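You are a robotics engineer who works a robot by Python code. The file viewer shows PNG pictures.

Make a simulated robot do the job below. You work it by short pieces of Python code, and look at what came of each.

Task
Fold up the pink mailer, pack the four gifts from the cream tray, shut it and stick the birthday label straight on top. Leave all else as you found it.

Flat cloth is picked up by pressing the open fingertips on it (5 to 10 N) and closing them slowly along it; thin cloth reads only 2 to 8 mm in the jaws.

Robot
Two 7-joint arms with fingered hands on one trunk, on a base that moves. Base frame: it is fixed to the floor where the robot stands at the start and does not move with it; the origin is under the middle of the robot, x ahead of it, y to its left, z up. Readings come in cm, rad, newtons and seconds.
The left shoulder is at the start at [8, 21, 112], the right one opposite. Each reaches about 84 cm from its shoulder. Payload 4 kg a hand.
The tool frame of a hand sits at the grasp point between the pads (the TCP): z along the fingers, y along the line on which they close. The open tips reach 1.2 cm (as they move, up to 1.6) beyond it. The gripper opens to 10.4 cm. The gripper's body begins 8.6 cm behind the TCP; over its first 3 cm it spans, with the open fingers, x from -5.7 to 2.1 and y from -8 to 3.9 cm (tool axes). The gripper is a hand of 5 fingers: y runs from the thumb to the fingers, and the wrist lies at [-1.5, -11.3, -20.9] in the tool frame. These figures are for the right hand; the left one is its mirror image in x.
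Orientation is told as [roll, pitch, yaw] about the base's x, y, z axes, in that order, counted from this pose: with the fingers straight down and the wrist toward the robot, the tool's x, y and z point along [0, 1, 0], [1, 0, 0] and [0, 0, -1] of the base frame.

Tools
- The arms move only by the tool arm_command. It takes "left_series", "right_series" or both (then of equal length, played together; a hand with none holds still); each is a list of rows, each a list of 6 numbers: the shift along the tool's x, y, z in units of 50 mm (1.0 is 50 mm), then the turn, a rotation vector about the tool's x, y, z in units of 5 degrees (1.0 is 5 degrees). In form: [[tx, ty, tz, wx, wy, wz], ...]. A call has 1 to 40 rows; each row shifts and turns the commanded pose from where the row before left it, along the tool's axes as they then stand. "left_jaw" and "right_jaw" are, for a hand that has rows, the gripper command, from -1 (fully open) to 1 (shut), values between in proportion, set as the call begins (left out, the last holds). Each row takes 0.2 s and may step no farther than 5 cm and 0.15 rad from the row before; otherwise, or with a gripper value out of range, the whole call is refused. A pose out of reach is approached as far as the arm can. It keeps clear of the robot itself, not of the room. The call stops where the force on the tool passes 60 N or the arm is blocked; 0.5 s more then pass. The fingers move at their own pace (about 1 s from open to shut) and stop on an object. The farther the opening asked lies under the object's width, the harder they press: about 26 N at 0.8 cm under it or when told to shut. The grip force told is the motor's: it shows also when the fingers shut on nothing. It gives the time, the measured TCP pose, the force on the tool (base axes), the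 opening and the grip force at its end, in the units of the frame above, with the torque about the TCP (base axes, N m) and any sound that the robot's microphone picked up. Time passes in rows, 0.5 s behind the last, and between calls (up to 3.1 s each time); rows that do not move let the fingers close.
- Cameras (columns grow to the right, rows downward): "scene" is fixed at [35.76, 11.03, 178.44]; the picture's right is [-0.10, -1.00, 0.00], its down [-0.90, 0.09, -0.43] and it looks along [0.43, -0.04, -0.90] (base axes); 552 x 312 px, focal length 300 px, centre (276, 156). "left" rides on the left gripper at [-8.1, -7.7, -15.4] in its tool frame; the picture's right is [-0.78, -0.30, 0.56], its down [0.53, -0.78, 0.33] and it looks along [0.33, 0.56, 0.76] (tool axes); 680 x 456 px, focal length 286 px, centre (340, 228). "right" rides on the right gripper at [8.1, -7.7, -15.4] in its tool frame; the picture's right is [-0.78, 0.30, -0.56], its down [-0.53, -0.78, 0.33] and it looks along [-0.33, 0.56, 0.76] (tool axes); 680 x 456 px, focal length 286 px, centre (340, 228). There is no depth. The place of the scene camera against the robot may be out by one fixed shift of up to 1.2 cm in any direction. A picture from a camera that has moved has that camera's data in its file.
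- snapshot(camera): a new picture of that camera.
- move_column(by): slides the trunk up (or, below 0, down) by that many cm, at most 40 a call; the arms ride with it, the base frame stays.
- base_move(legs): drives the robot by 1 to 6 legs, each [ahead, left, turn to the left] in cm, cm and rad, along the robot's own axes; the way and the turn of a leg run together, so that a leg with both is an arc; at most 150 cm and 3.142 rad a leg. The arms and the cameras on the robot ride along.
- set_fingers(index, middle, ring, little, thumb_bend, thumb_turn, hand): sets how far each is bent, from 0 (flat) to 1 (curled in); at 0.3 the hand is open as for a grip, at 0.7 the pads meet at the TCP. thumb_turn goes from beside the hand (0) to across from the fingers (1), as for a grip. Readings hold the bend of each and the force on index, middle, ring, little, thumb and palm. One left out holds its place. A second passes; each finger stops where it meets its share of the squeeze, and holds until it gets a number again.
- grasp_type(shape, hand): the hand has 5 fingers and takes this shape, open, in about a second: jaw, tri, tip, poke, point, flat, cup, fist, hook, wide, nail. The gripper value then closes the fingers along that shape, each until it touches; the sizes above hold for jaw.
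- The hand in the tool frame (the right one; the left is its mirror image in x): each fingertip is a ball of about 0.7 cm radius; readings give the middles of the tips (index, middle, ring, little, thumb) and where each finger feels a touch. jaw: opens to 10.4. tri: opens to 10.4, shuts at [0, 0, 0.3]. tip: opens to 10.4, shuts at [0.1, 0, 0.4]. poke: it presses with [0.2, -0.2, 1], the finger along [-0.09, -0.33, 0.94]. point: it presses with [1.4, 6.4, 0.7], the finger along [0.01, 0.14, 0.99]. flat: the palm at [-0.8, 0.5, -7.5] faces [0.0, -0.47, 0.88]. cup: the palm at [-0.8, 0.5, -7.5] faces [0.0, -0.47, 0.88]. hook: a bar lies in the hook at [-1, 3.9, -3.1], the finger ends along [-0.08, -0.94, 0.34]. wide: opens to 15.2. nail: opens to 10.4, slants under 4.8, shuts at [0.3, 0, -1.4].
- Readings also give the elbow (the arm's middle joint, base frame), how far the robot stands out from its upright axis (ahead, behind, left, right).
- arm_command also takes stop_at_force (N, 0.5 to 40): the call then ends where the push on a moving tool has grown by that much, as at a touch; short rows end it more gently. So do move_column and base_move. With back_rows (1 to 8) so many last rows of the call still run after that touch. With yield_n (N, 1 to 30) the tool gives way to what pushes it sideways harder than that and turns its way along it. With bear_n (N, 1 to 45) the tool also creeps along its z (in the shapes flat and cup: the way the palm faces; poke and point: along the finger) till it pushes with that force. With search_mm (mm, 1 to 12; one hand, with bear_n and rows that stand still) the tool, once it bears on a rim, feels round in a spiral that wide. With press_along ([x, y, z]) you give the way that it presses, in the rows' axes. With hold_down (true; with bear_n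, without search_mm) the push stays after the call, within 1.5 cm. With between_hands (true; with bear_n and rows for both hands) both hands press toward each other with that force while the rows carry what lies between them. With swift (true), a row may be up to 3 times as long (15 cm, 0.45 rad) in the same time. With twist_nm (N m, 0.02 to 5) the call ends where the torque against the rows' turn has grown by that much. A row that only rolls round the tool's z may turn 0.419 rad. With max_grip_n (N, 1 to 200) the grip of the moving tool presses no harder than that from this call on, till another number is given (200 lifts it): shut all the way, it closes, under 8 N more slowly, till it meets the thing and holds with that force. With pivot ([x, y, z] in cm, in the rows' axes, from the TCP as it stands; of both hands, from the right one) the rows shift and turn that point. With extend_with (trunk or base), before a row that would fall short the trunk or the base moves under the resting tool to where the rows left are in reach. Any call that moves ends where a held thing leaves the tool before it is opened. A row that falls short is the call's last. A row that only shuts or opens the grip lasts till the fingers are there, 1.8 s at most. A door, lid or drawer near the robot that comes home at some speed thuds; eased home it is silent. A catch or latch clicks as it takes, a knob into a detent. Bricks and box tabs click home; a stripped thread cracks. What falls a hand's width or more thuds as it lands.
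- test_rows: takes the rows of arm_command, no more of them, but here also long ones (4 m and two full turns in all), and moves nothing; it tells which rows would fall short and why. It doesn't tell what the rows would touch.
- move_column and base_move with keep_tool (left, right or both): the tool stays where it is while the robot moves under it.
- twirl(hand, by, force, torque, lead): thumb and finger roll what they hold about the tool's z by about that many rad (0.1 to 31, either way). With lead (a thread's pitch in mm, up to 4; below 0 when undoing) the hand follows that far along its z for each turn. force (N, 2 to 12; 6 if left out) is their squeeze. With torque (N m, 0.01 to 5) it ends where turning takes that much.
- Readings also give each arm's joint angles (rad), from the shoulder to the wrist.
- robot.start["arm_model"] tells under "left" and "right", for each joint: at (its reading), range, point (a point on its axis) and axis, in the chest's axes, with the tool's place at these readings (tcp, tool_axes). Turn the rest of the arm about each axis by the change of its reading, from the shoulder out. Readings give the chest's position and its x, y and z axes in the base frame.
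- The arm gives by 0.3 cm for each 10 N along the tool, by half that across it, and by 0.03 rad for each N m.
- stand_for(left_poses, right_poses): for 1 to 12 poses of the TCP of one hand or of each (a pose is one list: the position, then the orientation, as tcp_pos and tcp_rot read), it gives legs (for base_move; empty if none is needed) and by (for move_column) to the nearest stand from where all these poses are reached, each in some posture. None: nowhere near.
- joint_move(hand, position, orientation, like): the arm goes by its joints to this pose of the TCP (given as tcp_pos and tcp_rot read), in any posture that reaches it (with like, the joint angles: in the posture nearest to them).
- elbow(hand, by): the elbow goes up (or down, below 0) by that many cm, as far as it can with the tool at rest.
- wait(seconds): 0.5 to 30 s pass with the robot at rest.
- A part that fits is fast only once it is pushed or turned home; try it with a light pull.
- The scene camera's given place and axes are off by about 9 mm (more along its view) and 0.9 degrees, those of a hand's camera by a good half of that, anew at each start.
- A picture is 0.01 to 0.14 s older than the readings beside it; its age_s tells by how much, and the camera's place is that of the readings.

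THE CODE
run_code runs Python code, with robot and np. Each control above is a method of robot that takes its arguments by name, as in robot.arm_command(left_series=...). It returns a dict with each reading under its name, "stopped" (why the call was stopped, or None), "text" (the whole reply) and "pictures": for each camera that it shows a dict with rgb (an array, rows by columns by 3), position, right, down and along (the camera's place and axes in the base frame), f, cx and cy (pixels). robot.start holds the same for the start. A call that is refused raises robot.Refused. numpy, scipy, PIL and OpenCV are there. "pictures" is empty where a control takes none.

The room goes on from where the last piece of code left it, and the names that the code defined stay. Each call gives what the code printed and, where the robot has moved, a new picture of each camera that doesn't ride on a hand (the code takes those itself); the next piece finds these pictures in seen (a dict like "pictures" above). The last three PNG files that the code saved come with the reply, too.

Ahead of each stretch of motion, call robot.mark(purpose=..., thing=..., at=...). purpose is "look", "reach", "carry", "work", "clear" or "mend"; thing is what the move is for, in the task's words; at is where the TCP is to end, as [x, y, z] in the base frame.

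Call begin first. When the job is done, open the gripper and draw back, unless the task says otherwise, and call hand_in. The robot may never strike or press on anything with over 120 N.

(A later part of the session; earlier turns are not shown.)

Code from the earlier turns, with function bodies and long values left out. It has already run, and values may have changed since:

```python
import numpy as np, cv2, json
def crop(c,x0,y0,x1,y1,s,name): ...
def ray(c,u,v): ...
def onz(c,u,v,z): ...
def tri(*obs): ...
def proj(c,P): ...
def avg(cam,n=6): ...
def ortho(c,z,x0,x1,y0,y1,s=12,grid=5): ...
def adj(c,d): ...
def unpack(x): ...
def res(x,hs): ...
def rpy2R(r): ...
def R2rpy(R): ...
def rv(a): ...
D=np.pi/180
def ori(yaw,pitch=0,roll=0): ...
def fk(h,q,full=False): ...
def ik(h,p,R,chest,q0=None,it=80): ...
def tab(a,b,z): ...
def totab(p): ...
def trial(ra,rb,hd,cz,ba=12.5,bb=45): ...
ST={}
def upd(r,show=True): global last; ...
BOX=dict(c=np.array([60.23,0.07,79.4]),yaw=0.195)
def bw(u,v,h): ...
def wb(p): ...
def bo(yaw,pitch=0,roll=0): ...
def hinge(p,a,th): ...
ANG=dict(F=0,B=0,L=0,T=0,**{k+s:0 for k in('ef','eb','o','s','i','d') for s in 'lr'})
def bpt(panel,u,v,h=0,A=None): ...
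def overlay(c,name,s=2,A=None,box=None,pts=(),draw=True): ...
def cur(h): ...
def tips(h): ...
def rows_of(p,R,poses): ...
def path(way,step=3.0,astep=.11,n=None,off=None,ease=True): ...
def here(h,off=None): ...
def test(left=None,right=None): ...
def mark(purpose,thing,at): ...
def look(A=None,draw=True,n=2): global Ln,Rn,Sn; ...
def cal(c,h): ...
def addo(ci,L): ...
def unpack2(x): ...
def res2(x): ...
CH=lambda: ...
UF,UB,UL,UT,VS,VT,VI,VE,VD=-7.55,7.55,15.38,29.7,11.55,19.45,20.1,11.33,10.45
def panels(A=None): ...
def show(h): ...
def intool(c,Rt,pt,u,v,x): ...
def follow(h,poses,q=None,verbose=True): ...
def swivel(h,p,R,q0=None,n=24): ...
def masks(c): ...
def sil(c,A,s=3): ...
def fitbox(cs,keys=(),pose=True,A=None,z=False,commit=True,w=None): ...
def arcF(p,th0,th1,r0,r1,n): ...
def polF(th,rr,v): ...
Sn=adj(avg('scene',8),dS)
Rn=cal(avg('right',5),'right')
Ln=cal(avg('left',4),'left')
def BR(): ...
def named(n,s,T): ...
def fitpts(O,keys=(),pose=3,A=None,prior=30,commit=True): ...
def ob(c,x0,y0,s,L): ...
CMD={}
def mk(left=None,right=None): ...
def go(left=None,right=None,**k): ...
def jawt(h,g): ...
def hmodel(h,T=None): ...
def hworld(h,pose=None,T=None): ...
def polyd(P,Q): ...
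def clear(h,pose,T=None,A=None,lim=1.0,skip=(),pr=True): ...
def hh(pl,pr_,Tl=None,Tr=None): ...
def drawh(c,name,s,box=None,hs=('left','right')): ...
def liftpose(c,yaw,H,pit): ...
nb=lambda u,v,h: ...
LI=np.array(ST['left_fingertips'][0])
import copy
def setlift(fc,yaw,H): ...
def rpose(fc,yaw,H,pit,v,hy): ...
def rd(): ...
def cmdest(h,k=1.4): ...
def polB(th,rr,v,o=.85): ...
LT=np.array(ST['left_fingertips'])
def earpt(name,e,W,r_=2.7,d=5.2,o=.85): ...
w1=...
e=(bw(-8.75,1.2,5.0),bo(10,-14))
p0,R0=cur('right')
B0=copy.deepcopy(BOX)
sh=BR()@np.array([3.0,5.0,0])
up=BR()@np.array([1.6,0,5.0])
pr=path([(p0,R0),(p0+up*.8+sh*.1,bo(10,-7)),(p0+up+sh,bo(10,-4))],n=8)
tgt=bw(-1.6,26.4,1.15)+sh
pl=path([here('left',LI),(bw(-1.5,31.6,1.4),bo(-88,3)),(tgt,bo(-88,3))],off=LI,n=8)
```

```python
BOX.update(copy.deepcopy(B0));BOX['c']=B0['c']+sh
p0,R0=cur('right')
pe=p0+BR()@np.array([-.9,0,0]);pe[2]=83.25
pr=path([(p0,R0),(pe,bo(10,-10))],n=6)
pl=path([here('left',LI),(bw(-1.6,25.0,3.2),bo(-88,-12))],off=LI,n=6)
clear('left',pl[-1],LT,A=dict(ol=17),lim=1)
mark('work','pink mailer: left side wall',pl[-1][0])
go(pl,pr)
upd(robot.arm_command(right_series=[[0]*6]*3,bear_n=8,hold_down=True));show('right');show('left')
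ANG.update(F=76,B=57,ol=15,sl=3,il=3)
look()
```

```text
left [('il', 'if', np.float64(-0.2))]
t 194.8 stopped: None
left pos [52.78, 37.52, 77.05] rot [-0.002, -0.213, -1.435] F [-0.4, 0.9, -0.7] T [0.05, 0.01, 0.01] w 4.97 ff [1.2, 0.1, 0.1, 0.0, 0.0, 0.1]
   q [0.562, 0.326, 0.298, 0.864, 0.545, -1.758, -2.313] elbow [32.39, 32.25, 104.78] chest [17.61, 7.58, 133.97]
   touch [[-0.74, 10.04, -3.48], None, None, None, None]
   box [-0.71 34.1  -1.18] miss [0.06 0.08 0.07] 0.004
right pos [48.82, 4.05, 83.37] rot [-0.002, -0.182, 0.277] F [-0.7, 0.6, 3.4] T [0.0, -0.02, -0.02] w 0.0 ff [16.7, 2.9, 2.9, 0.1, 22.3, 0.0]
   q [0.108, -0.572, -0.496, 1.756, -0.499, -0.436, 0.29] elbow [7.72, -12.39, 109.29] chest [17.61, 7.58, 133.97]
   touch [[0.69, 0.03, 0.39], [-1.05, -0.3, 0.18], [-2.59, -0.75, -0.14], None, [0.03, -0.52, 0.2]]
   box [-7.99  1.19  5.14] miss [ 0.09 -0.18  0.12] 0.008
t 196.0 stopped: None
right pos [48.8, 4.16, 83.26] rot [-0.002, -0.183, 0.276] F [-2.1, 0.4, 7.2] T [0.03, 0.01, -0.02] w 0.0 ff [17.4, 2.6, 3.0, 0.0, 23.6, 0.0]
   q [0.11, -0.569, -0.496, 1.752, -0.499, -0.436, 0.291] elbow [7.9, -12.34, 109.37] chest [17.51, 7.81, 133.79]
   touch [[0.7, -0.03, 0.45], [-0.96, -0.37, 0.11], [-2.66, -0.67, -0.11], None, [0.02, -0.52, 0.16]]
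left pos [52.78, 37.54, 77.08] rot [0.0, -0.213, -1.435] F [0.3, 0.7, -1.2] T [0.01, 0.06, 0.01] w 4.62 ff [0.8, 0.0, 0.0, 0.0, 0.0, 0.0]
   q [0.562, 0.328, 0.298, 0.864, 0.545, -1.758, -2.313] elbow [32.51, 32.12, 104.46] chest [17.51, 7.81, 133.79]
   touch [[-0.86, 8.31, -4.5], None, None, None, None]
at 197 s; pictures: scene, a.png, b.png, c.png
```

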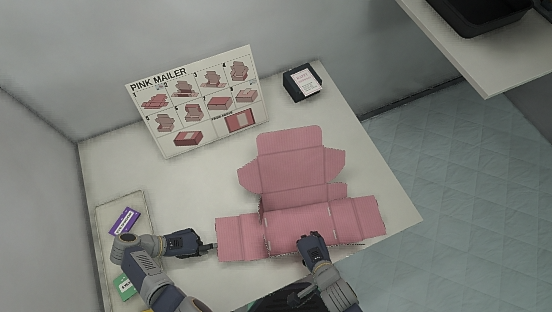

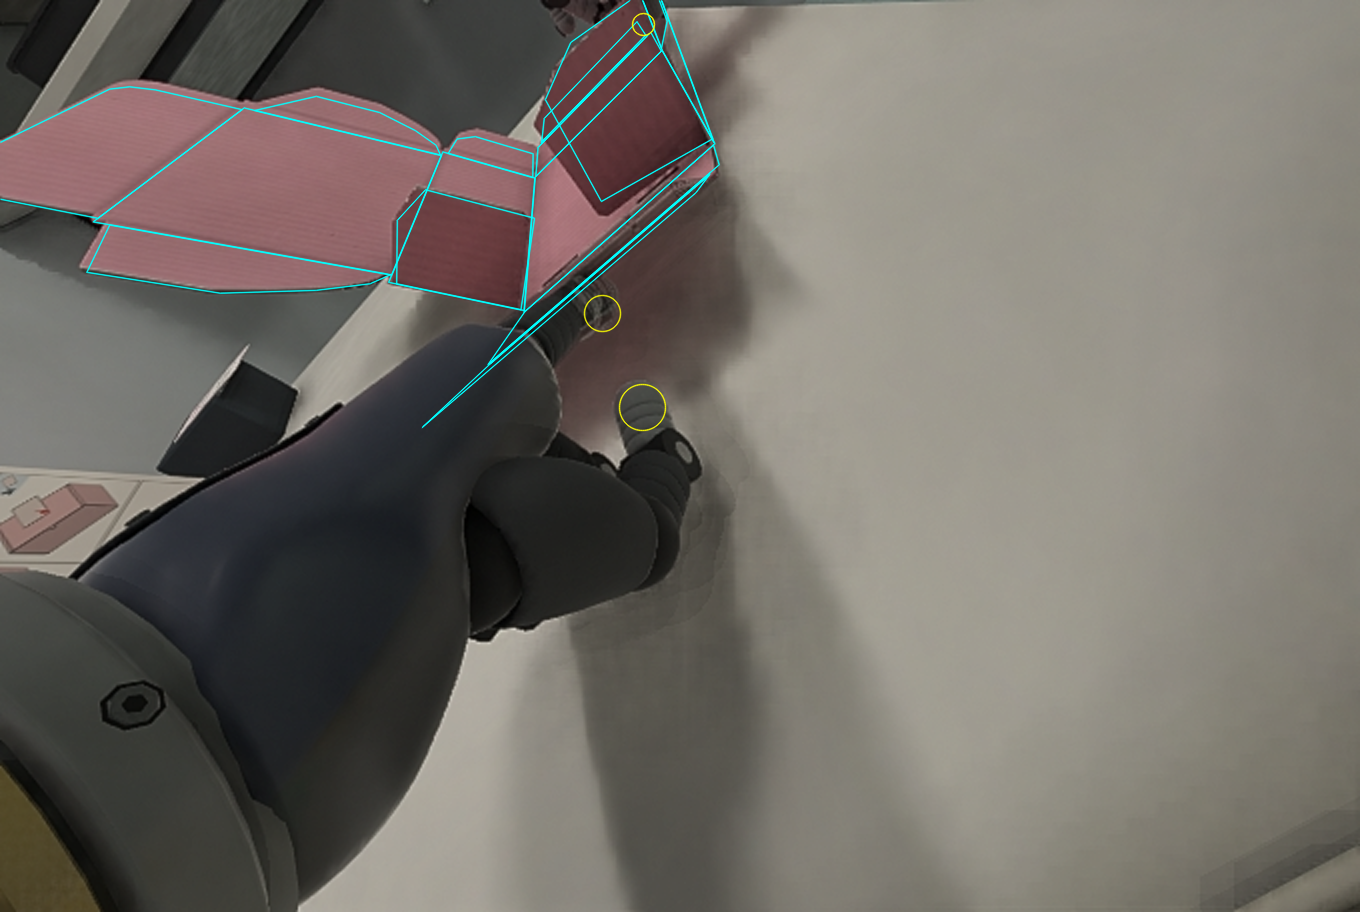

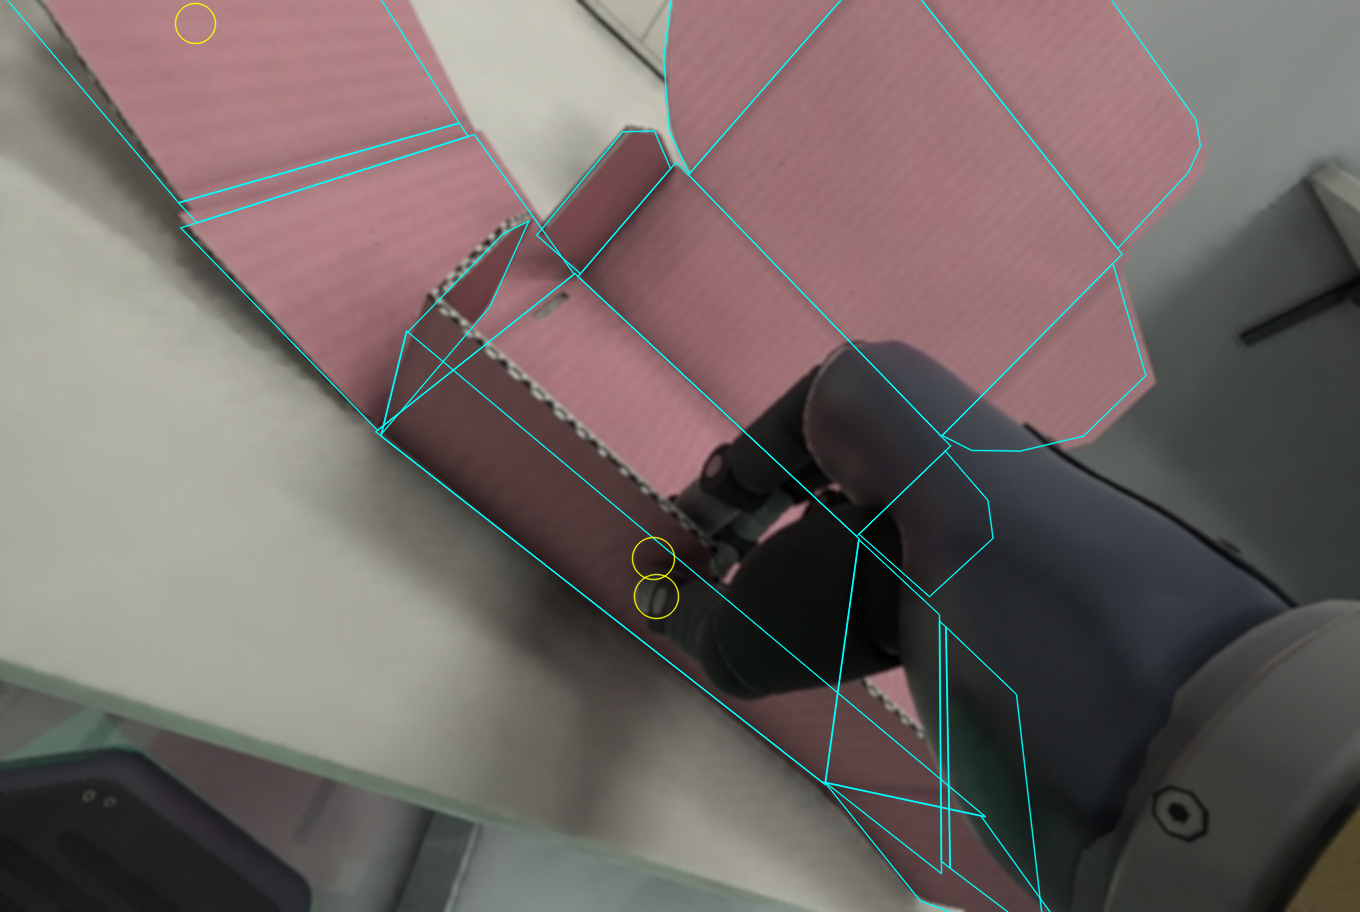

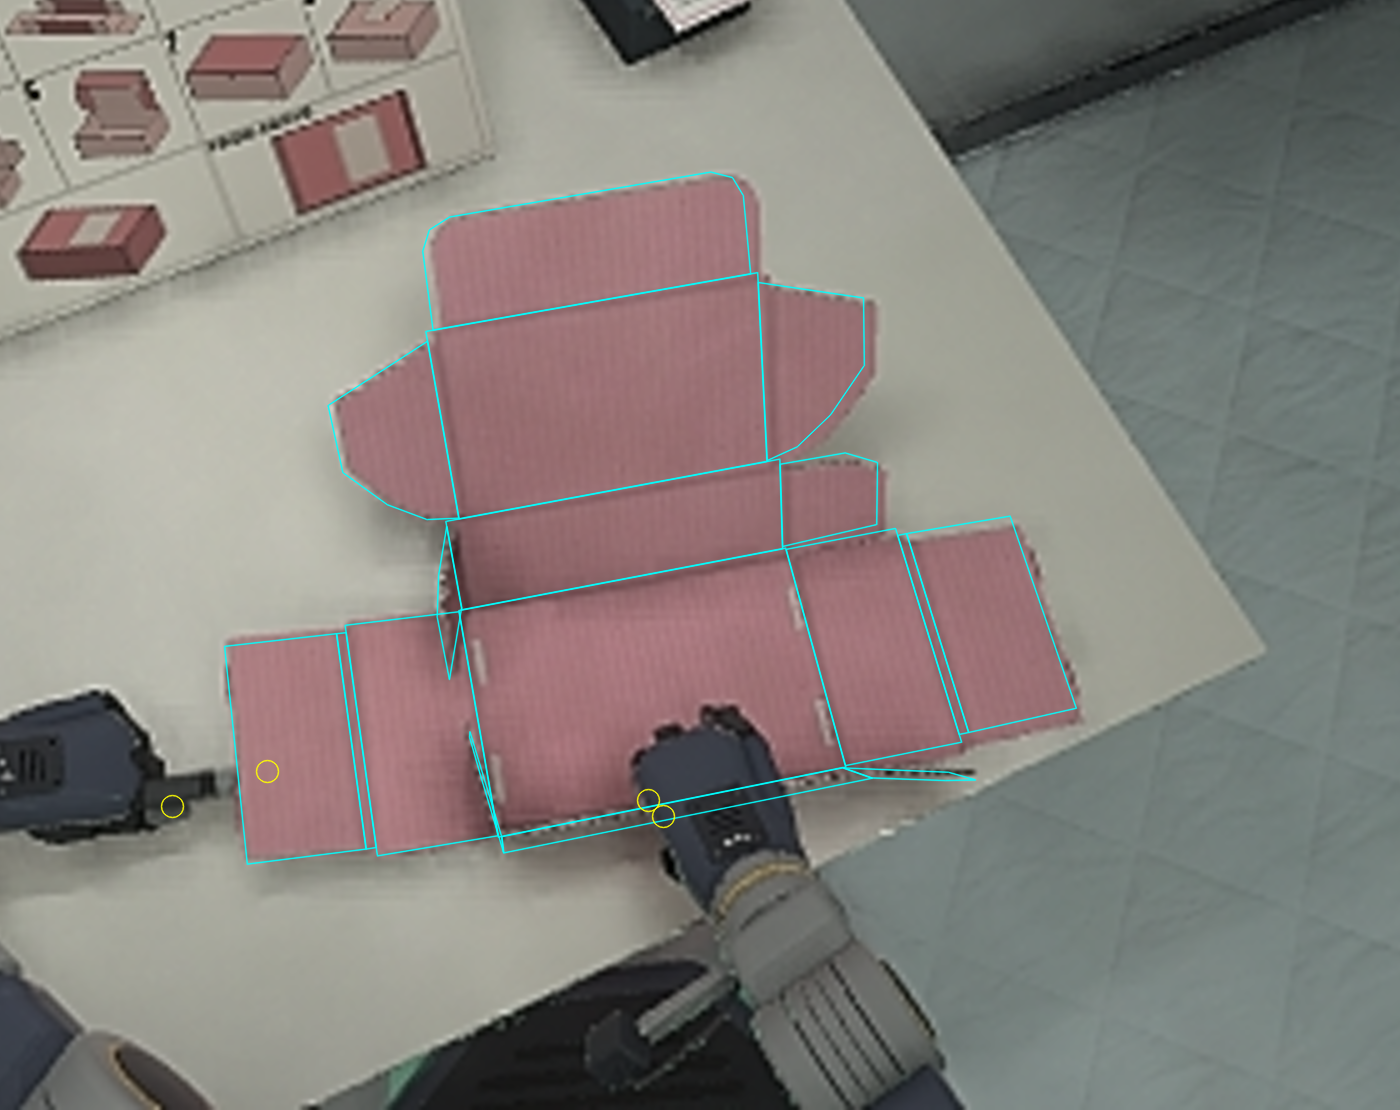

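```python
O=ob(Sn,170,90,5,[('if',1,245,862),('ib',1,226,639),('ib',-1,1012,524),('if',-1,1081,719),('slb',1,480,661),('slf',1,498,779),('slf',-1,825,721),('slb',-1,796,607),('dA',-1,876,301),('dA',1,334,404),('tuck',-1,768,276),('tuck',1,435,331),('be',-1,885,470),('fw',1,506,834)])+ob(Ln,0,0,2,[('be',1,416,187),('dA',1,81,266),('notch',1,388,277),('tuck',-1,247,101),('fe',1,535,122)])+ob(Rn,0,0,2,[('slb',1,551,306),('fw',1,431,298),('sf',1,381,432),('tf',1,180,214),('tb',1,481,130),('notch',1,688,174),('dA',-1,1156,381),('tuck',-1,1126,250),('be',1,626,126),('fe',1,528,214)])
fitpts(O,('F','B','L','ebl','efl','ol','sl'),pose=3)
print(wb(cur('right')[0]),wb(tips('left')[0]))
def sw(g,u,o,th,a,off=.85):
    "point off the outer face of the inner wall, a from the fold; g=+1 left"
    k='l' if g>0 else 'r';A={'o'+k:o,'s'+k:th/2,'i'+k:th/2};return bpt('i'+k,u,g*(VI+a),-off,A),A
KS=[(32,16,4.6,-88,-22),(55,18,4.8,-88,-22),(76,18,4.8,-88,-15)]
w1=[here('left',LI)]
for o,th,a,hd,pi in KS:
    P,A=sw(1,-1.6,o,th,a);w1.append((P,bo(hd,pi)));ps=(P-w1[-1][1]@LI,w1[-1][1]);print(o,wb(P).round(1),end=' ');clear('left',ps,LT,A=A,lim=1.2)
pa=path(w1,off=LI,step=2);follow('left',pa);print(len(pa))
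```

```text
rms cm 0.23 c [56.77  3.66 78.23] yaw 0.083 tilt deg [0. 0.] {'F': '82+-1', 'B': '56+-1', 'L': '-0+-2', 'ebl': '76+-2', 'efl': '80+-2', 'ol': '17+-1', 'sl': '-1+-5'}
  worst [('tuck', -1, np.float64(0.82)), ('fw', 1, np.float64(0.56)), ('be', 1, np.float64(0.54)), ('dA', 1, np.float64(0.5))]
[-7.90060652  1.15246136  5.03      ] [-1.53575731 25.19123307  3.02886014]
32 [-1.6 22.5  7.5] left [('il', 'itip', np.float64(0.2))]
55 [-1.6 18.6 11.4] left [('il', 'itip', np.float64(0.2))]
76 [-1.6 14.  13.2] left [('il', 'itip', np.float64(0.2))]
left min margin 0.12 joint 6 at row 6; maxerr 0.0 end q [ 0.23  0.12  0.26  1.38  0.83 -1.81 -1.86] elbow [ 27.  29. 104.] elbow zmin 104 bmax 73
11
at 197 s; pictures: none, as the robot has not moved
```

```python
p0,R0=cur('right')
e=(p0+BR()@np.array([.55,0,0]),bo(11,-3))
pr=path([(p0,R0),e],n=4,ease=False)
mark('work','pink mailer: front wall upright',e[0])
go(None,pr,bear_n=11,hold_down=True)
KS=[(32,16,4.8,-82,-16),(55,18,5,-78,-15),(76,18,5,-76,-10)]
w1=[here('left',LI)]
for o,th,a,hd,pi in KS:
    P,A=sw(1,-1.6,o,th,a);w1.append((P,bo(hd,pi)))
pa=path(w1,off=LI,step=2);f=follow('left',pa)
assert min(x[0] for x in f)>.18
mark('work','pink mailer: left side wall',pa[-1][0])
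go(pa,None);show('right')
ANG.update(F=89,ol=76,sl=9,il=9,ebl=80,efl=82)
look()
```

```text
t 198.2 stopped: None
right pos [49.44, 4.08, 83.26] rot [0.002, -0.054, 0.276] F [0.2, -0.1, 12.0] T [0.06, -0.02, -0.07] w 0.0 ff [19.3, 2.7, 1.8, 0.0, 24.1, 0.0]
   q [0.101, -0.457, -0.538, 1.766, -0.391, -0.682, 0.248] elbow [10.49, -12.99, 107.82] chest [17.51, 7.82, 133.79]
   touch [[0.65, 0.04, 0.39], [-1.02, -0.42, 0.04], [-2.76, -0.68, -0.06], None, [-0.19, -0.49, 0.23]]
   box [-7.27  1.02  5.03] miss [ 0.09 -0.13  0.  ] 0.003
left min margin 0.18 joint 6 at row 4; maxerr 0.0 end q [ 0.26 -0.05  0.21  1.62  0.83 -1.68 -1.66] elbow [ 22.  28. 104.] elbow zmin 104 bmax 72
t 201.7 stopped: None
left pos [52.0, 26.57, 87.57] rot [0.001, -0.173, -1.241] F [-1.2, 0.8, 0.0] T [-0.01, -0.01, 0.02] w 4.73 ff [0.7, 0.0, 0.1, 0.1, 0.0, 0.1]
   q [0.281, -0.063, 0.197, 1.637, 0.826, -1.677, -1.669] elbow [21.92, 27.2, 104.18] chest [17.61, 7.66, 133.85]
   touch [[-0.86, 10.34, -2.27], None, None, None, None]
   box [-2.86 23.22  9.34] miss [-0.15  0.05  0.11] 0.003
right pos [49.41, 4.21, 83.36] rot [0.001, -0.054, 0.273] F [-0.3, 1.1, 11.3] T [0.02, 0.03, -0.12] w 0.0 ff [20.1, 3.1, 1.1, 0.0, 24.8, 0.1]
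   q [0.103, -0.457, -0.539, 1.765, -0.394, -0.682, 0.25] elbow [10.49, -12.99, 107.82] chest [17.61, 7.66, 133.85]
   touch [[0.67, -0.12, 0.43], [-0.85, -0.48, 0.07], [-2.45, -0.63, 0.0], None, [-0.13, -0.48, 0.17]]
at 202 s; pictures: scene, a.png, b.png, c.png
```

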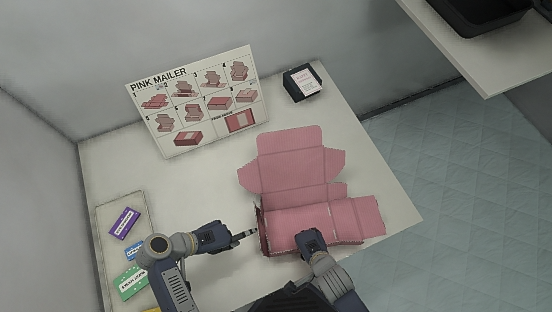

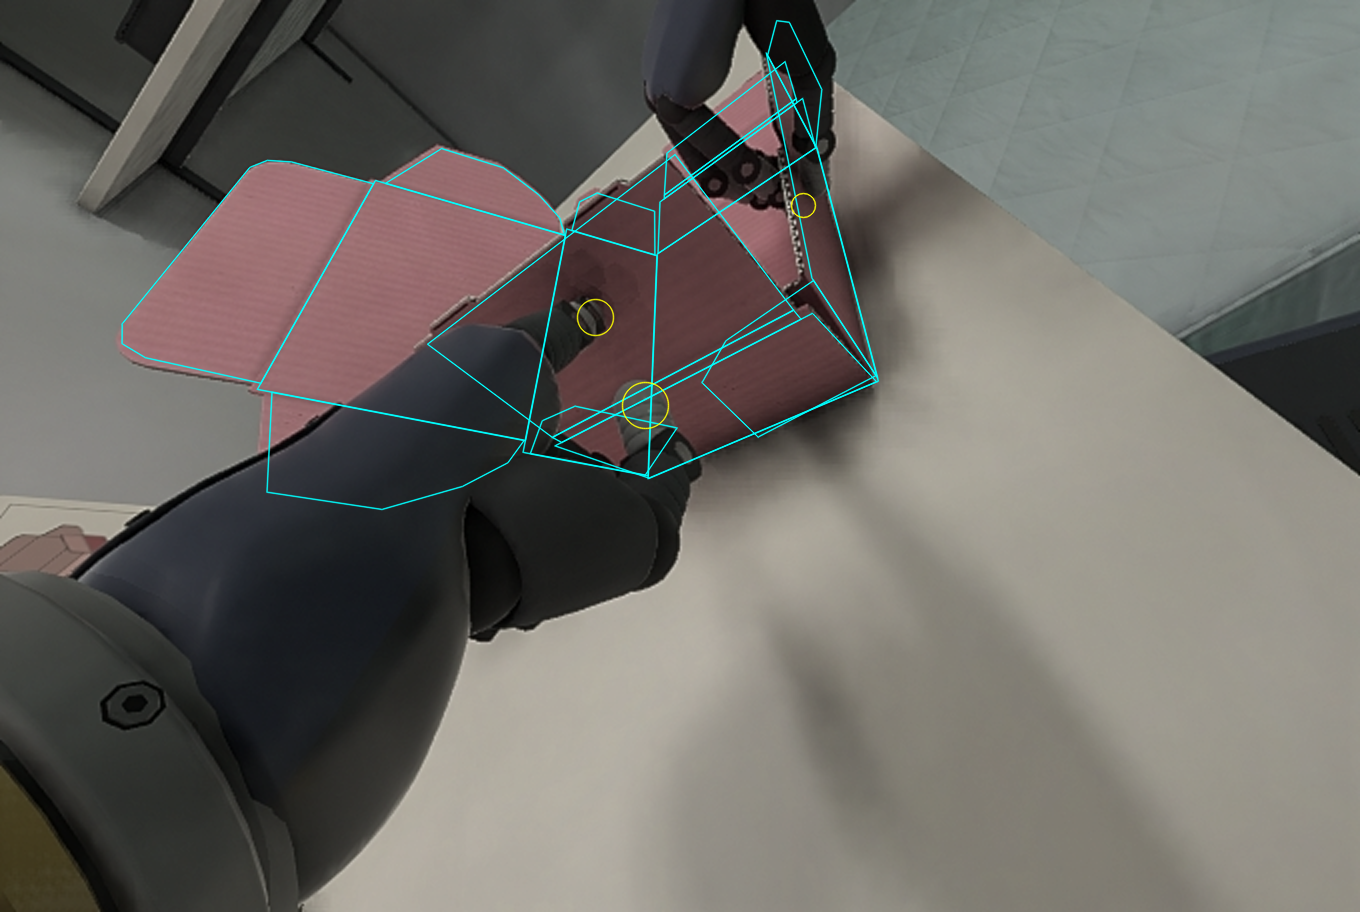

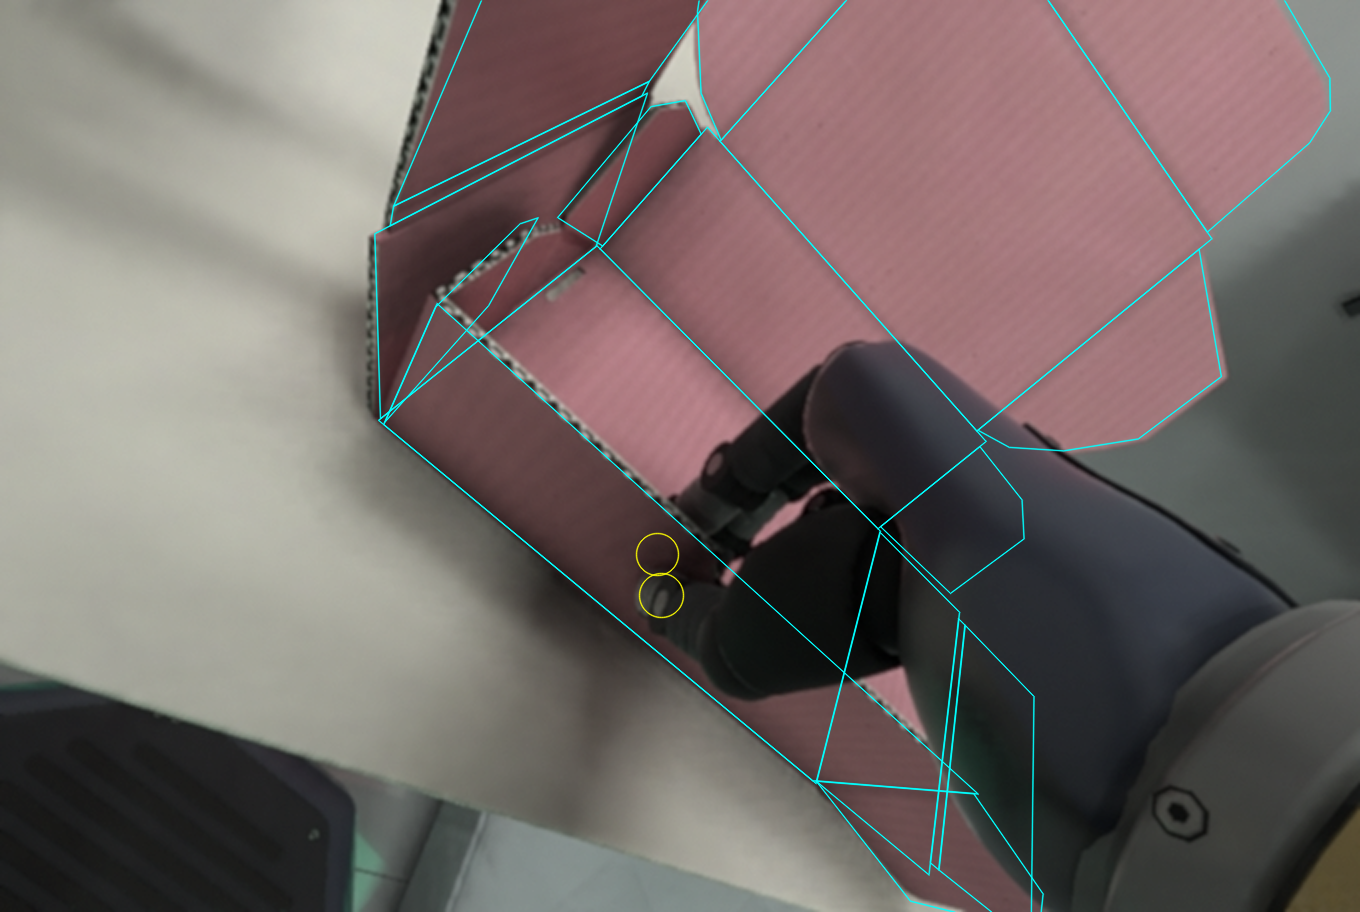

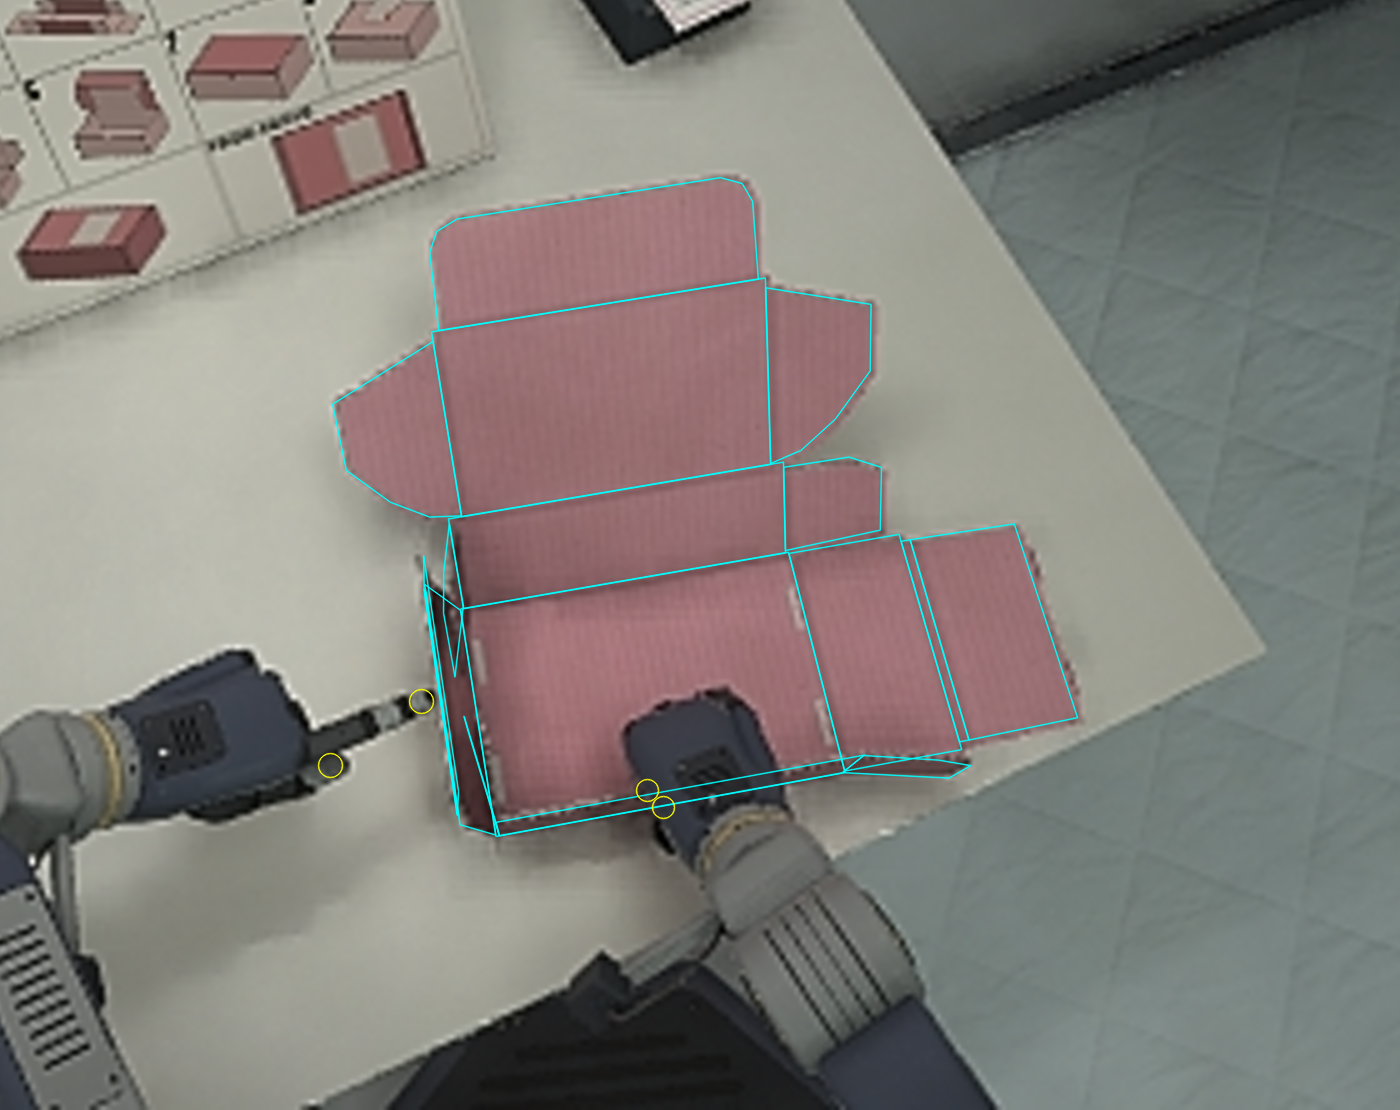

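```python
ANG.update(efl=88,ol=45,sl=2,il=2,ebl=78)
w1=[here('left',LI),(bw(2,20,12.5),bo(-78,-10)),(bw(9,24,13),bo(-80,-10)),(bw(18,20.5,13),bo(-84,-14)),(polB(46,17.6,14.5),bo(-86,-18))]
KB=[(55,17.8,12.6,-90,-18),(75,18,12.4,-96,-14),(96,18,12.4,-100,-8)]
w2=[w1[-1]]+[(polB(a,r_,v),bo(hd,pi)) for a,r_,v,hd,pi in KB]
pa=path(w1,off=LI,step=3.3,ease=False);pb=path(w2,off=LI,step=2.2,ease=False)
for ps in pa[2:]: clear('left',ps,LT,lim=.8)
for k,w in zip(KB,w2[1:]):
    ps=(w[0]-w[1]@LI,w[1]);print(k,end=' ');clear('left',ps,LT,A=dict(B=k[0]),lim=1.5)
f=follow('left',pa+pb);print(len(pa),len(pb),[round(float(x[0]),2) for x in f])
```

```text
left [('il', 'itip', np.float64(0.6))]
left []
left []
left []
left []
left []
left []
left []
(55, 17.8, 12.6, -90, -18) left [('dl', 'if', np.float64(0.4))]
(75, 18, 12.4, -96, -14) left [('L', 'itip', np.float64(1.4)), ('dl', 'itip', np.float64(0.5))]
(96, 18, 12.4, -100, -8) left [('L', 'itip', np.float64(1.4)), ('dl', 'itip', np.float64(0.5))]
left min margin -1.43 joint 4 at row 17; maxerr 1.5 end q [ 0.44  1.76  0.25 -1.39  0.61 -0.85 -2.53] elbow [ 52.  41. 138.] elbow zmin 104 bmax 74
10 8 [0.26, 0.21, 0.18, 0.18, 0.21, 0.28, 0.37, 0.23, -0.15, 0.19, -0.23, -0.48, -0.73, -0.91, -1.05, -1.19, -1.31, -1.43]
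at 202 s; pictures: none, as the robot has not moved
```

```python
w1=[here('left',LI),(bw(2,20,12.5),bo(-76,-8)),(bw(9,23.5,13),bo(-72,-6)),(bw(17,21,12.5),bo(-68,-5)),(polB(43,17,16),bo(-66,-6))]
KB=[(50,17.4,14,-70,-10),(72,18,13,-86,-12),(96,18,12.6,-98,-8)]
w2=[w1[-1]]+[(polB(a,r_,v),bo(hd,pi)) for a,r_,v,hd,pi in KB]
pa=path(w1,off=LI,step=3.3,ease=False);pb=path(w2,off=LI,step=2.2,ease=False)
for ps in pa[5:]: clear('left',ps,LT,lim=.8)
for k,w in zip(KB,w2[1:]):
    ps=(w[0]-w[1]@LI,w[1]);print(k,end=' ');clear('left',ps,LT,A=dict(B=max(k[0],56)),lim=1.5)
f=follow('left',pa+pb);print(len(pa),len(pb),[round(float(x[0]),2) for x in f])
assert min(x[0] for x in f)>.15
mark('work','pink mailer: back wall upright',pb[-1][0])
go(pa+pb,None);show('right')
ANG.update(B=90,L=3,dl=16)
look()
```

```text
left []
left []
left []
left []
(50, 17.4, 14, -70, -10) left [('dl', 'if', np.float64(1.0))]
(72, 18, 13, -86, -12) left [('dl', 'if', np.float64(0.5))]
(96, 18, 12.6, -98, -8) left [('dl', 'itip', np.float64(0.5))]
left min margin 0.11 joint 6 at row 16; maxerr 0.0 end q [ 0.18  0.51  0.15  1.16  0.7  -1.9  -1.77] elbow [ 38.  31. 107.] elbow zmin 104 bmax 71
9 8 [0.26, 0.22, 0.21, 0.23, 0.28, 0.36, 0.44, 0.52, 0.61, 0.58, 0.51, 0.42, 0.34, 0.27, 0.22, 0.16, 0.11]
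Traceback (most recent call last):
  File "code93", line 9, in <module>
    assert min(x[0] for x in f)>.15
           ^^^^^^^^^^^^^^^^^^^^^^^^
AssertionError
at 202 s; pictures: none, as the robot has not moved
```

```python
KB=[(50,17.4,14,-70,-10),(72,17.6,13,-80,-12),(95,17.4,12.6,-86,-10)]
w2=[w1[-1]]+[(polB(a,r_,v),bo(hd,pi)) for a,r_,v,hd,pi in KB]
pb=path(w2,off=LI,step=2.2,ease=False)
for k,w in zip(KB,w2[1:]):
    ps=(w[0]-w[1]@LI,w[1]);print(k,end=' ');clear('left',ps,LT,A=dict(B=max(k[0],56)),lim=1.5)
f=follow('left',pa+pb)
assert min(x[0] for x in f)>.15
mark('work','pink mailer: back wall upright',pb[-1][0])
go(pa+pb,None);show('right')
ANG.update(B=90,L=3,dl=16)
look()
```

```text
(50, 17.4, 14, -70, -10) left [('dl', 'if', np.float64(1.0))]
(72, 17.6, 13, -80, -12) left [('dl', 'if', np.float64(0.1))]
(95, 17.4, 12.6, -86, -10) left [('dl', 'itip', np.float64(0.5))]
left min margin 0.20 joint 6 at row 16; maxerr 0.0 end q [ 0.17  0.36  0.22  1.32  0.74 -1.81 -1.65] elbow [ 34.  30. 105.] elbow zmin 104 bmax 71
t 205.7 stopped: None
left pos [62.38, 25.95, 91.16] rot [-0.001, -0.173, -1.414] F [0.9, 0.0, -0.9] T [-0.03, 0.03, 0.08] w 4.98 ff [0.7, 0.0, 0.1, 0.0, 0.0, 0.0]
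   q [0.22, 0.356, 0.148, 1.318, 0.768, -1.791, -1.641] elbow [34.09, 29.92, 104.94] chest [17.54, 7.59, 133.89]
   touch [[-1.7, 10.03, -2.73], None, None, None, None]
   box [ 7.43 21.75 12.93] miss [ 0.07 -0.05 -0.35] 0.005
right pos [49.39, 4.21, 83.34] rot [0.003, -0.054, 0.273] F [-2.7, 1.4, 10.9] T [0.0, 0.03, -0.12] w 0.0 ff [20.6, 2.6, 0.8, 0.1, 25.0, 0.0]
   q [0.103, -0.461, -0.538, 1.766, -0.394, -0.681, 0.25] elbow [10.49, -12.99, 107.82] chest [17.54, 7.59, 133.89]
   touch [[0.71, -0.11, 0.41], [-0.87, -0.31, 0.09], [-2.72, -0.82, -0.1], None, [-0.12, -0.63, 0.22]]
at 206 s; pictures: scene, a.png, b.png, c.png
```

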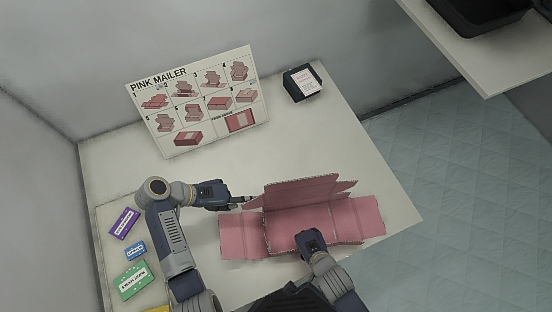

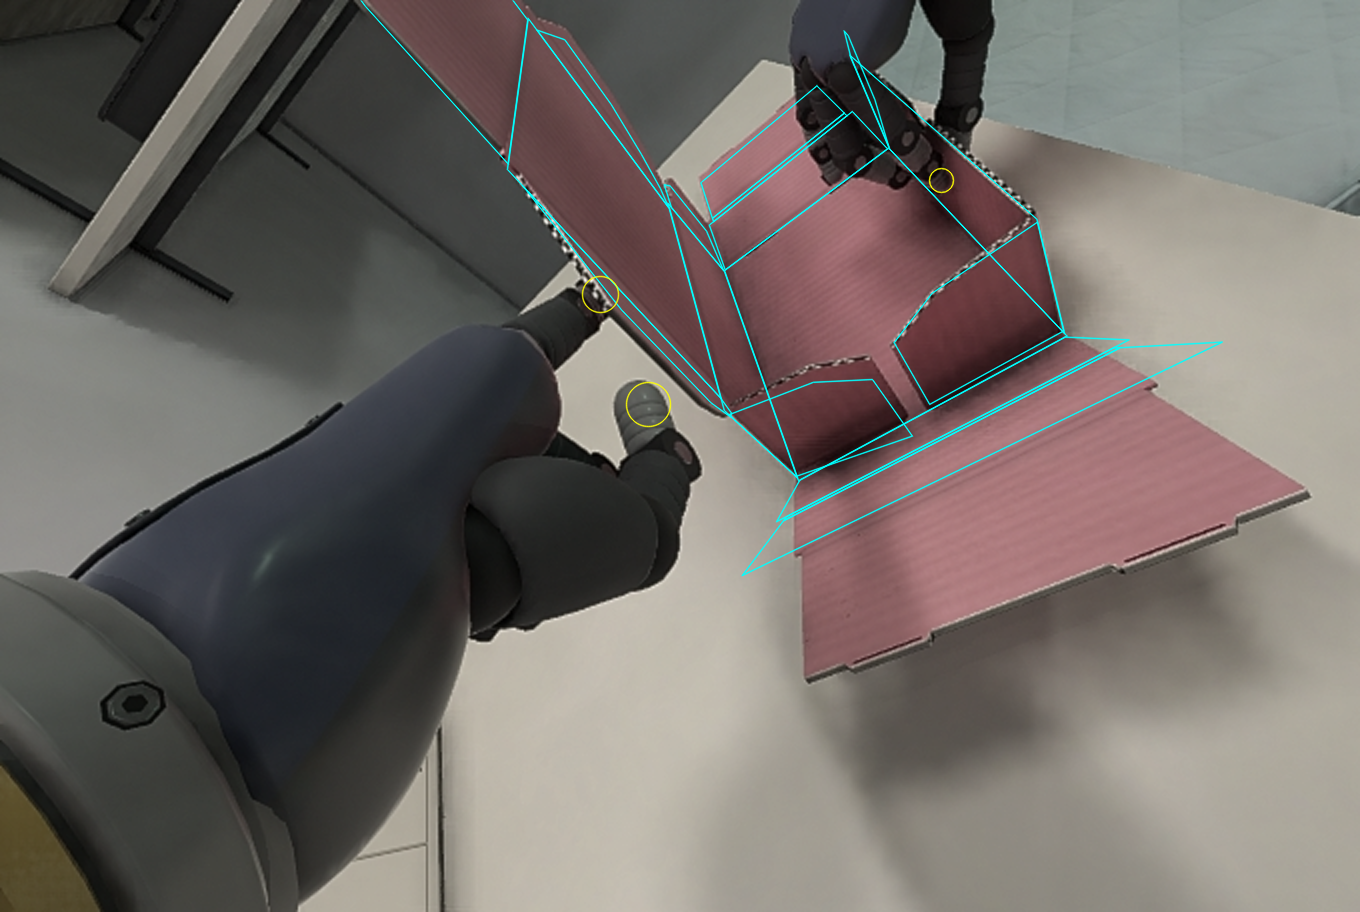

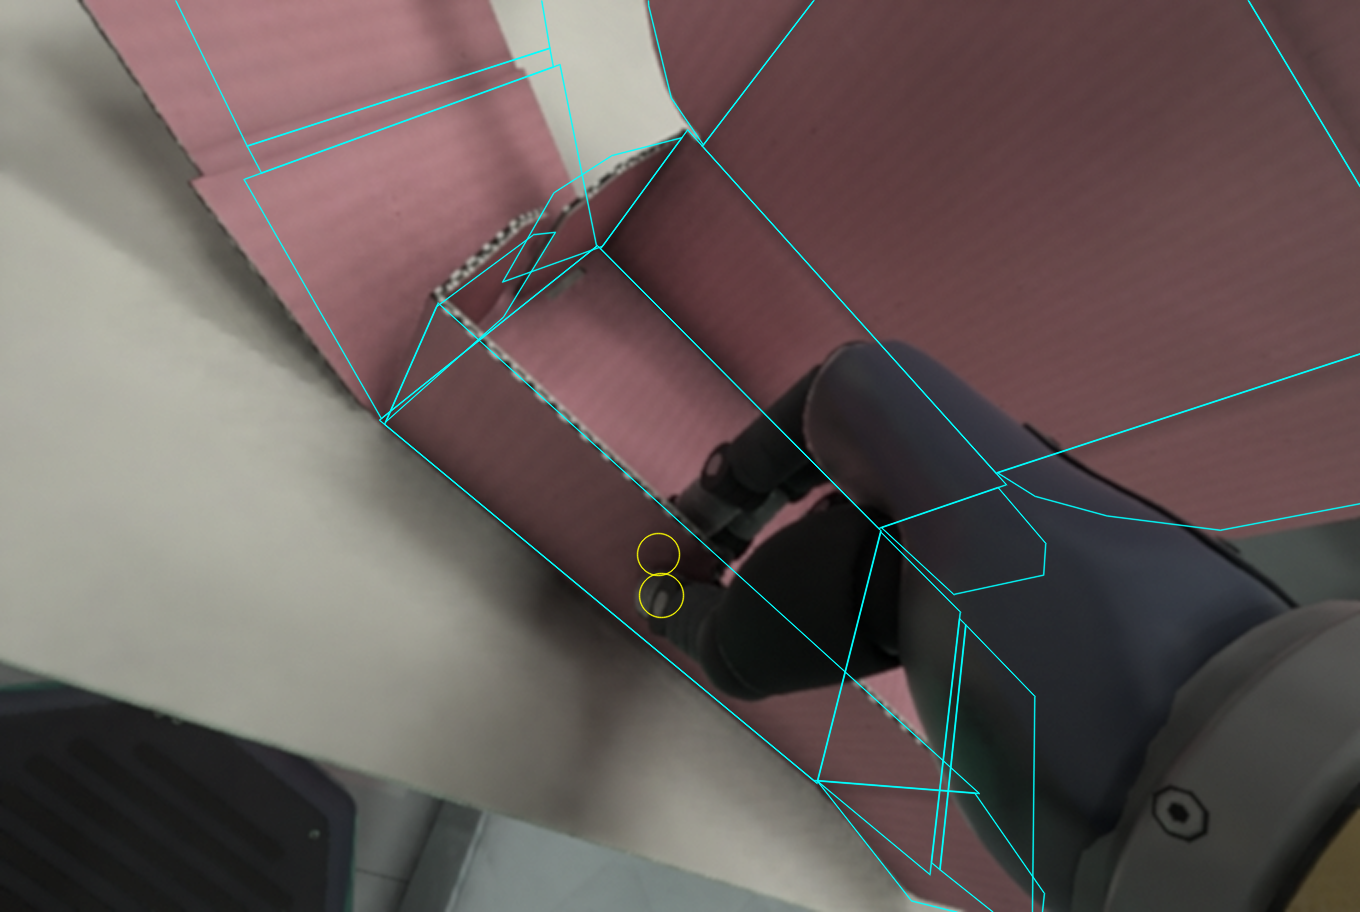

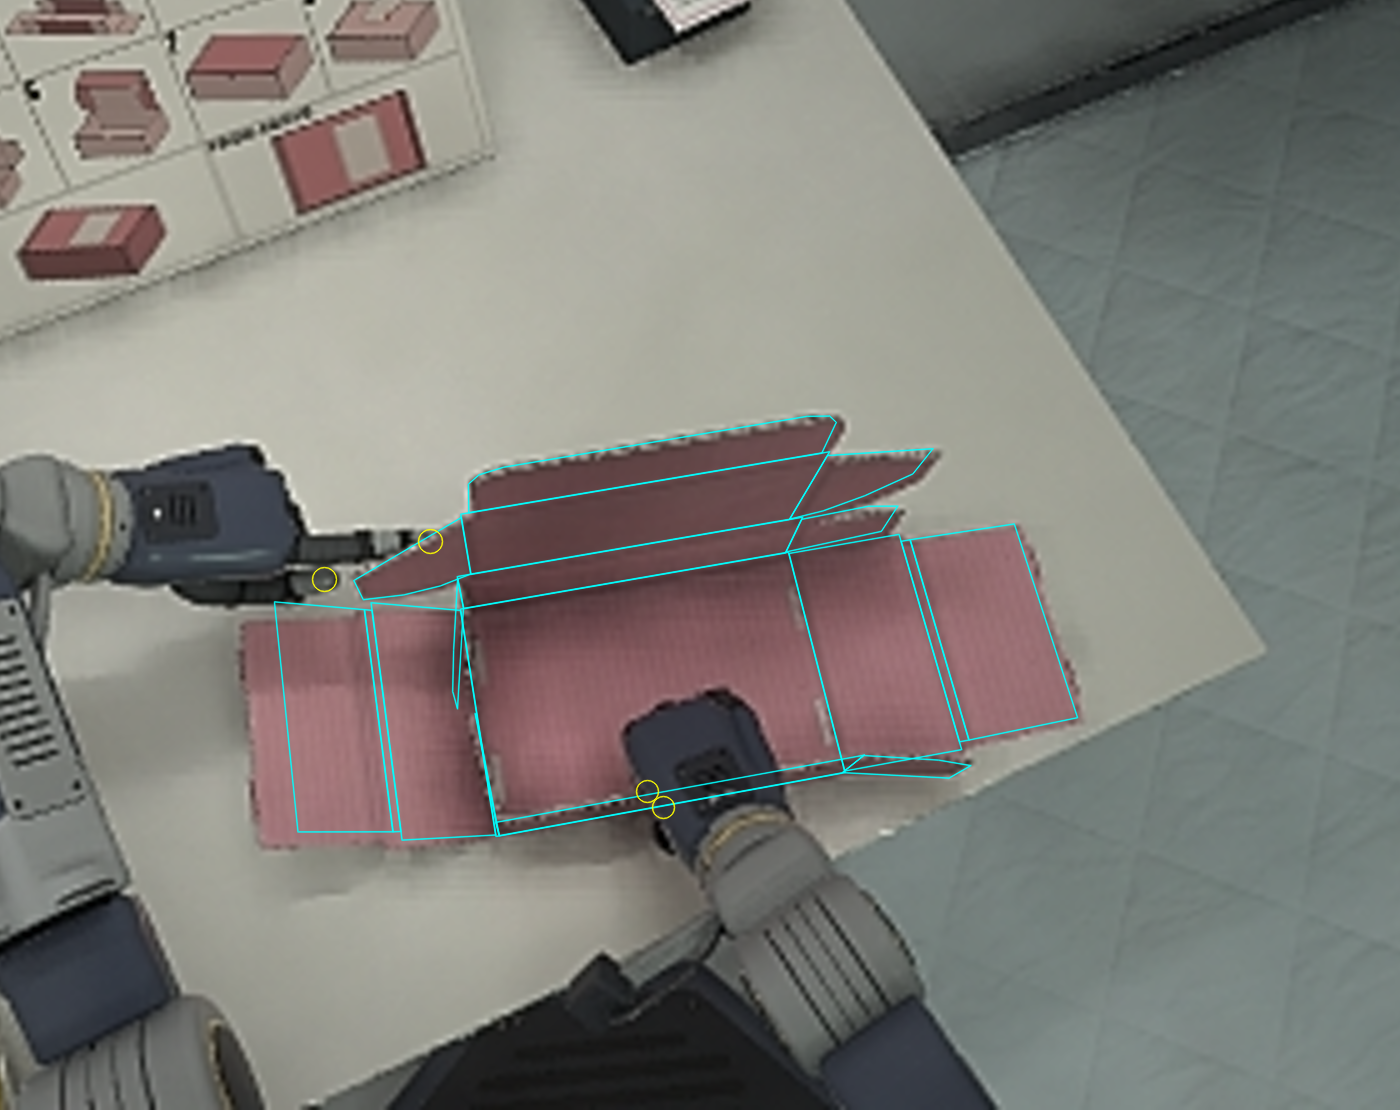

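```python
ANG.update(ol=29,sl=1,il=1,ebl=86,efl=86,B=79,L=0,dl=14)
H0=(bw(-1.5,36,7.5),bo(-80,-12))
w1=[cur('left')]+[(P-R_@LI,R_) for P,R_ in((polB(77,17.4,14.5),bo(-82,-10)),(polB(72,17,20),bo(-78,-10)),(bw(7,27,15.5),bo(-78,-10)))]+[H0]
pa=path(w1,step=3)
for ps in pa[3:]: clear('left',ps,LT,lim=.8)
f=follow('left',pa);assert min(x[0] for x in f)>.15
mark('reach','pink mailer: left side wall',pa[-1][0])
go(pa,None)
upd(robot.grasp_type(shape='jaw',hand='left'));print(ST['left_fingertips']);show('right')
look()
```

```text
left []
left []
left []
left []
left []
left []
left []
left []
left []
left []
left min margin 0.06 joint 6 at row 11; maxerr 0.0 end q [ 0.64  0.27  0.24  1.22  0.67 -1.95 -2.06] elbow [ 30.  32. 104.] elbow zmin 104 bmax 73
Traceback (most recent call last):
  File "code95", line 6, in <module>
    f=follow('left',pa);assert min(x[0] for x in f)>.15
                               ^^^^^^^^^^^^^^^^^^^^^^^^
AssertionError
at 206 s; pictures: none, as the robot has not moved
```

```python
JT=jawt('left',0);MT=np.array([.25,3.3,.35])
def rollway(g,hds):
    K=[(29,2,4.2,2.6,-22),(40,8,4.6,1.9,-25),(60,10,5,1.3,-25),(80,10,5.3,1.0,-25),(91,22,5.5,.9,-22),(91,55,5.4,.85,-15),(91,92,5.0,.85,-10),(90,130,4.8,.85,-8)]
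    return [(sw(g,-1.0,o,th,a,of)[0],bo(hd,pi),sw(g,-1,o,th,a)[1]) for (o,th,a,of,pi),hd in zip(K,hds)]
for hds in([-66,-68,-72,-76,-82,-86,-90,-90],[-75,-76,-78,-80,-84,-88,-90,-90]):
    W=rollway(1,hds);H0=(bw(-2.5,34.5,7),bo(hds[0],-14))
    pa=path(w1[:-1]+[H0],step=3);f=follow('left',pa)
    pb=path([(H0[0]+H0[1]@MT,H0[1])]+[(w[0],w[1]) for w in W],off=MT,step=2);f=follow('left',pb,q=f[-1][3]);print([round(float(x[0]),2) for x in f])
for P,R_,A in W:
    ps=(P-R_@MT,R_);print(wb(P).round(1),hh(ps,cur('right'),JT),end=' ');clear('left',ps,JT,A=A,lim=1.0)
```

```text
left min margin 0.10 joint 6 at row 9; maxerr 0.0 end q [ 0.61  0.11  0.32  1.36  0.79 -1.82 -1.92] elbow [ 27.  29. 104.] elbow zmin 104 bmax 73
left min margin 0.23 joint 6 at row 0; maxerr 0.0 end q [ 0.14  0.06 -0.17  1.42  0.8  -1.42 -1.56] elbow [ 25.  29. 104.] elbow zmin 104 bmax 71
[0.23, 0.27, 0.3, 0.34, 0.36, 0.38, 0.38, 0.34, 0.32, 0.31, 0.31, 0.32, 0.34, 0.37, 0.39, 0.41, 0.44, 0.47, 0.5, 0.52, 0.54, 0.56, 0.58, 0.59]
left min margin 0.08 joint 6 at row 10; maxerr 0.0 end q [ 0.62  0.18  0.27  1.29  0.73 -1.91 -2.02] elbow [ 28.  30. 104.] elbow zmin 104 bmax 73
left min margin 0.14 joint 6 at row 0; maxerr 0.0 end q [ 0.12  0.06 -0.15  1.42  0.8  -1.42 -1.56] elbow [ 25.  29. 104.] elbow zmin 104 bmax 71
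[0.14, 0.18, 0.21, 0.24, 0.26, 0.28, 0.27, 0.24, 0.22, 0.21, 0.22, 0.24, 0.27, 0.31, 0.34, 0.38, 0.41, 0.45, 0.48, 0.51, 0.54, 0.56, 0.58, 0.59]
[-1.  24.   4.1] (np.float64(19.9), 'if', 'if') left [('il', 'if', np.float64(-0.8))]
[-1.  22.6  7.7] (np.float64(18.4), 'if', 'if') left [('il', 'mf', np.float64(-0.8))]
[-1.  18.7 11.7] (np.float64(14.7), 'if', 'if') left [('il', 'if', np.float64(-0.5))]
[-1.  14.  13.7] (np.float64(10.4), 'itip', 'if') left [('il', 'if', np.float64(0.0))]
[-1.  10.  13.9] (np.float64(6.8), 'itip', 'if') left [('il', 'itip', np.float64(0.1))]
[-1.   7.1 12.2] (np.float64(4.1), 'if', 'if') left [('il', 'mtip', np.float64(0.1))]
[-1.   5.9  8.9] (np.float64(2.5), 'if', 'if') left [('efl', 'ttip', np.float64(0.9)), ('ol', 'ttip', np.float64(0.4)), ('sl', 'ttip', np.float64(0.4)), ('il', 'mtip', np.float64(0.1))]
[-1.   6.7  5.7] (np.float64(2.9), 'if', 'if') left [('efl', 'ttip', np.float64(0.9)), ('il', 'mtip', np.float64(0.1))]
at 206 s; pictures: none, as the robot has not moved
```

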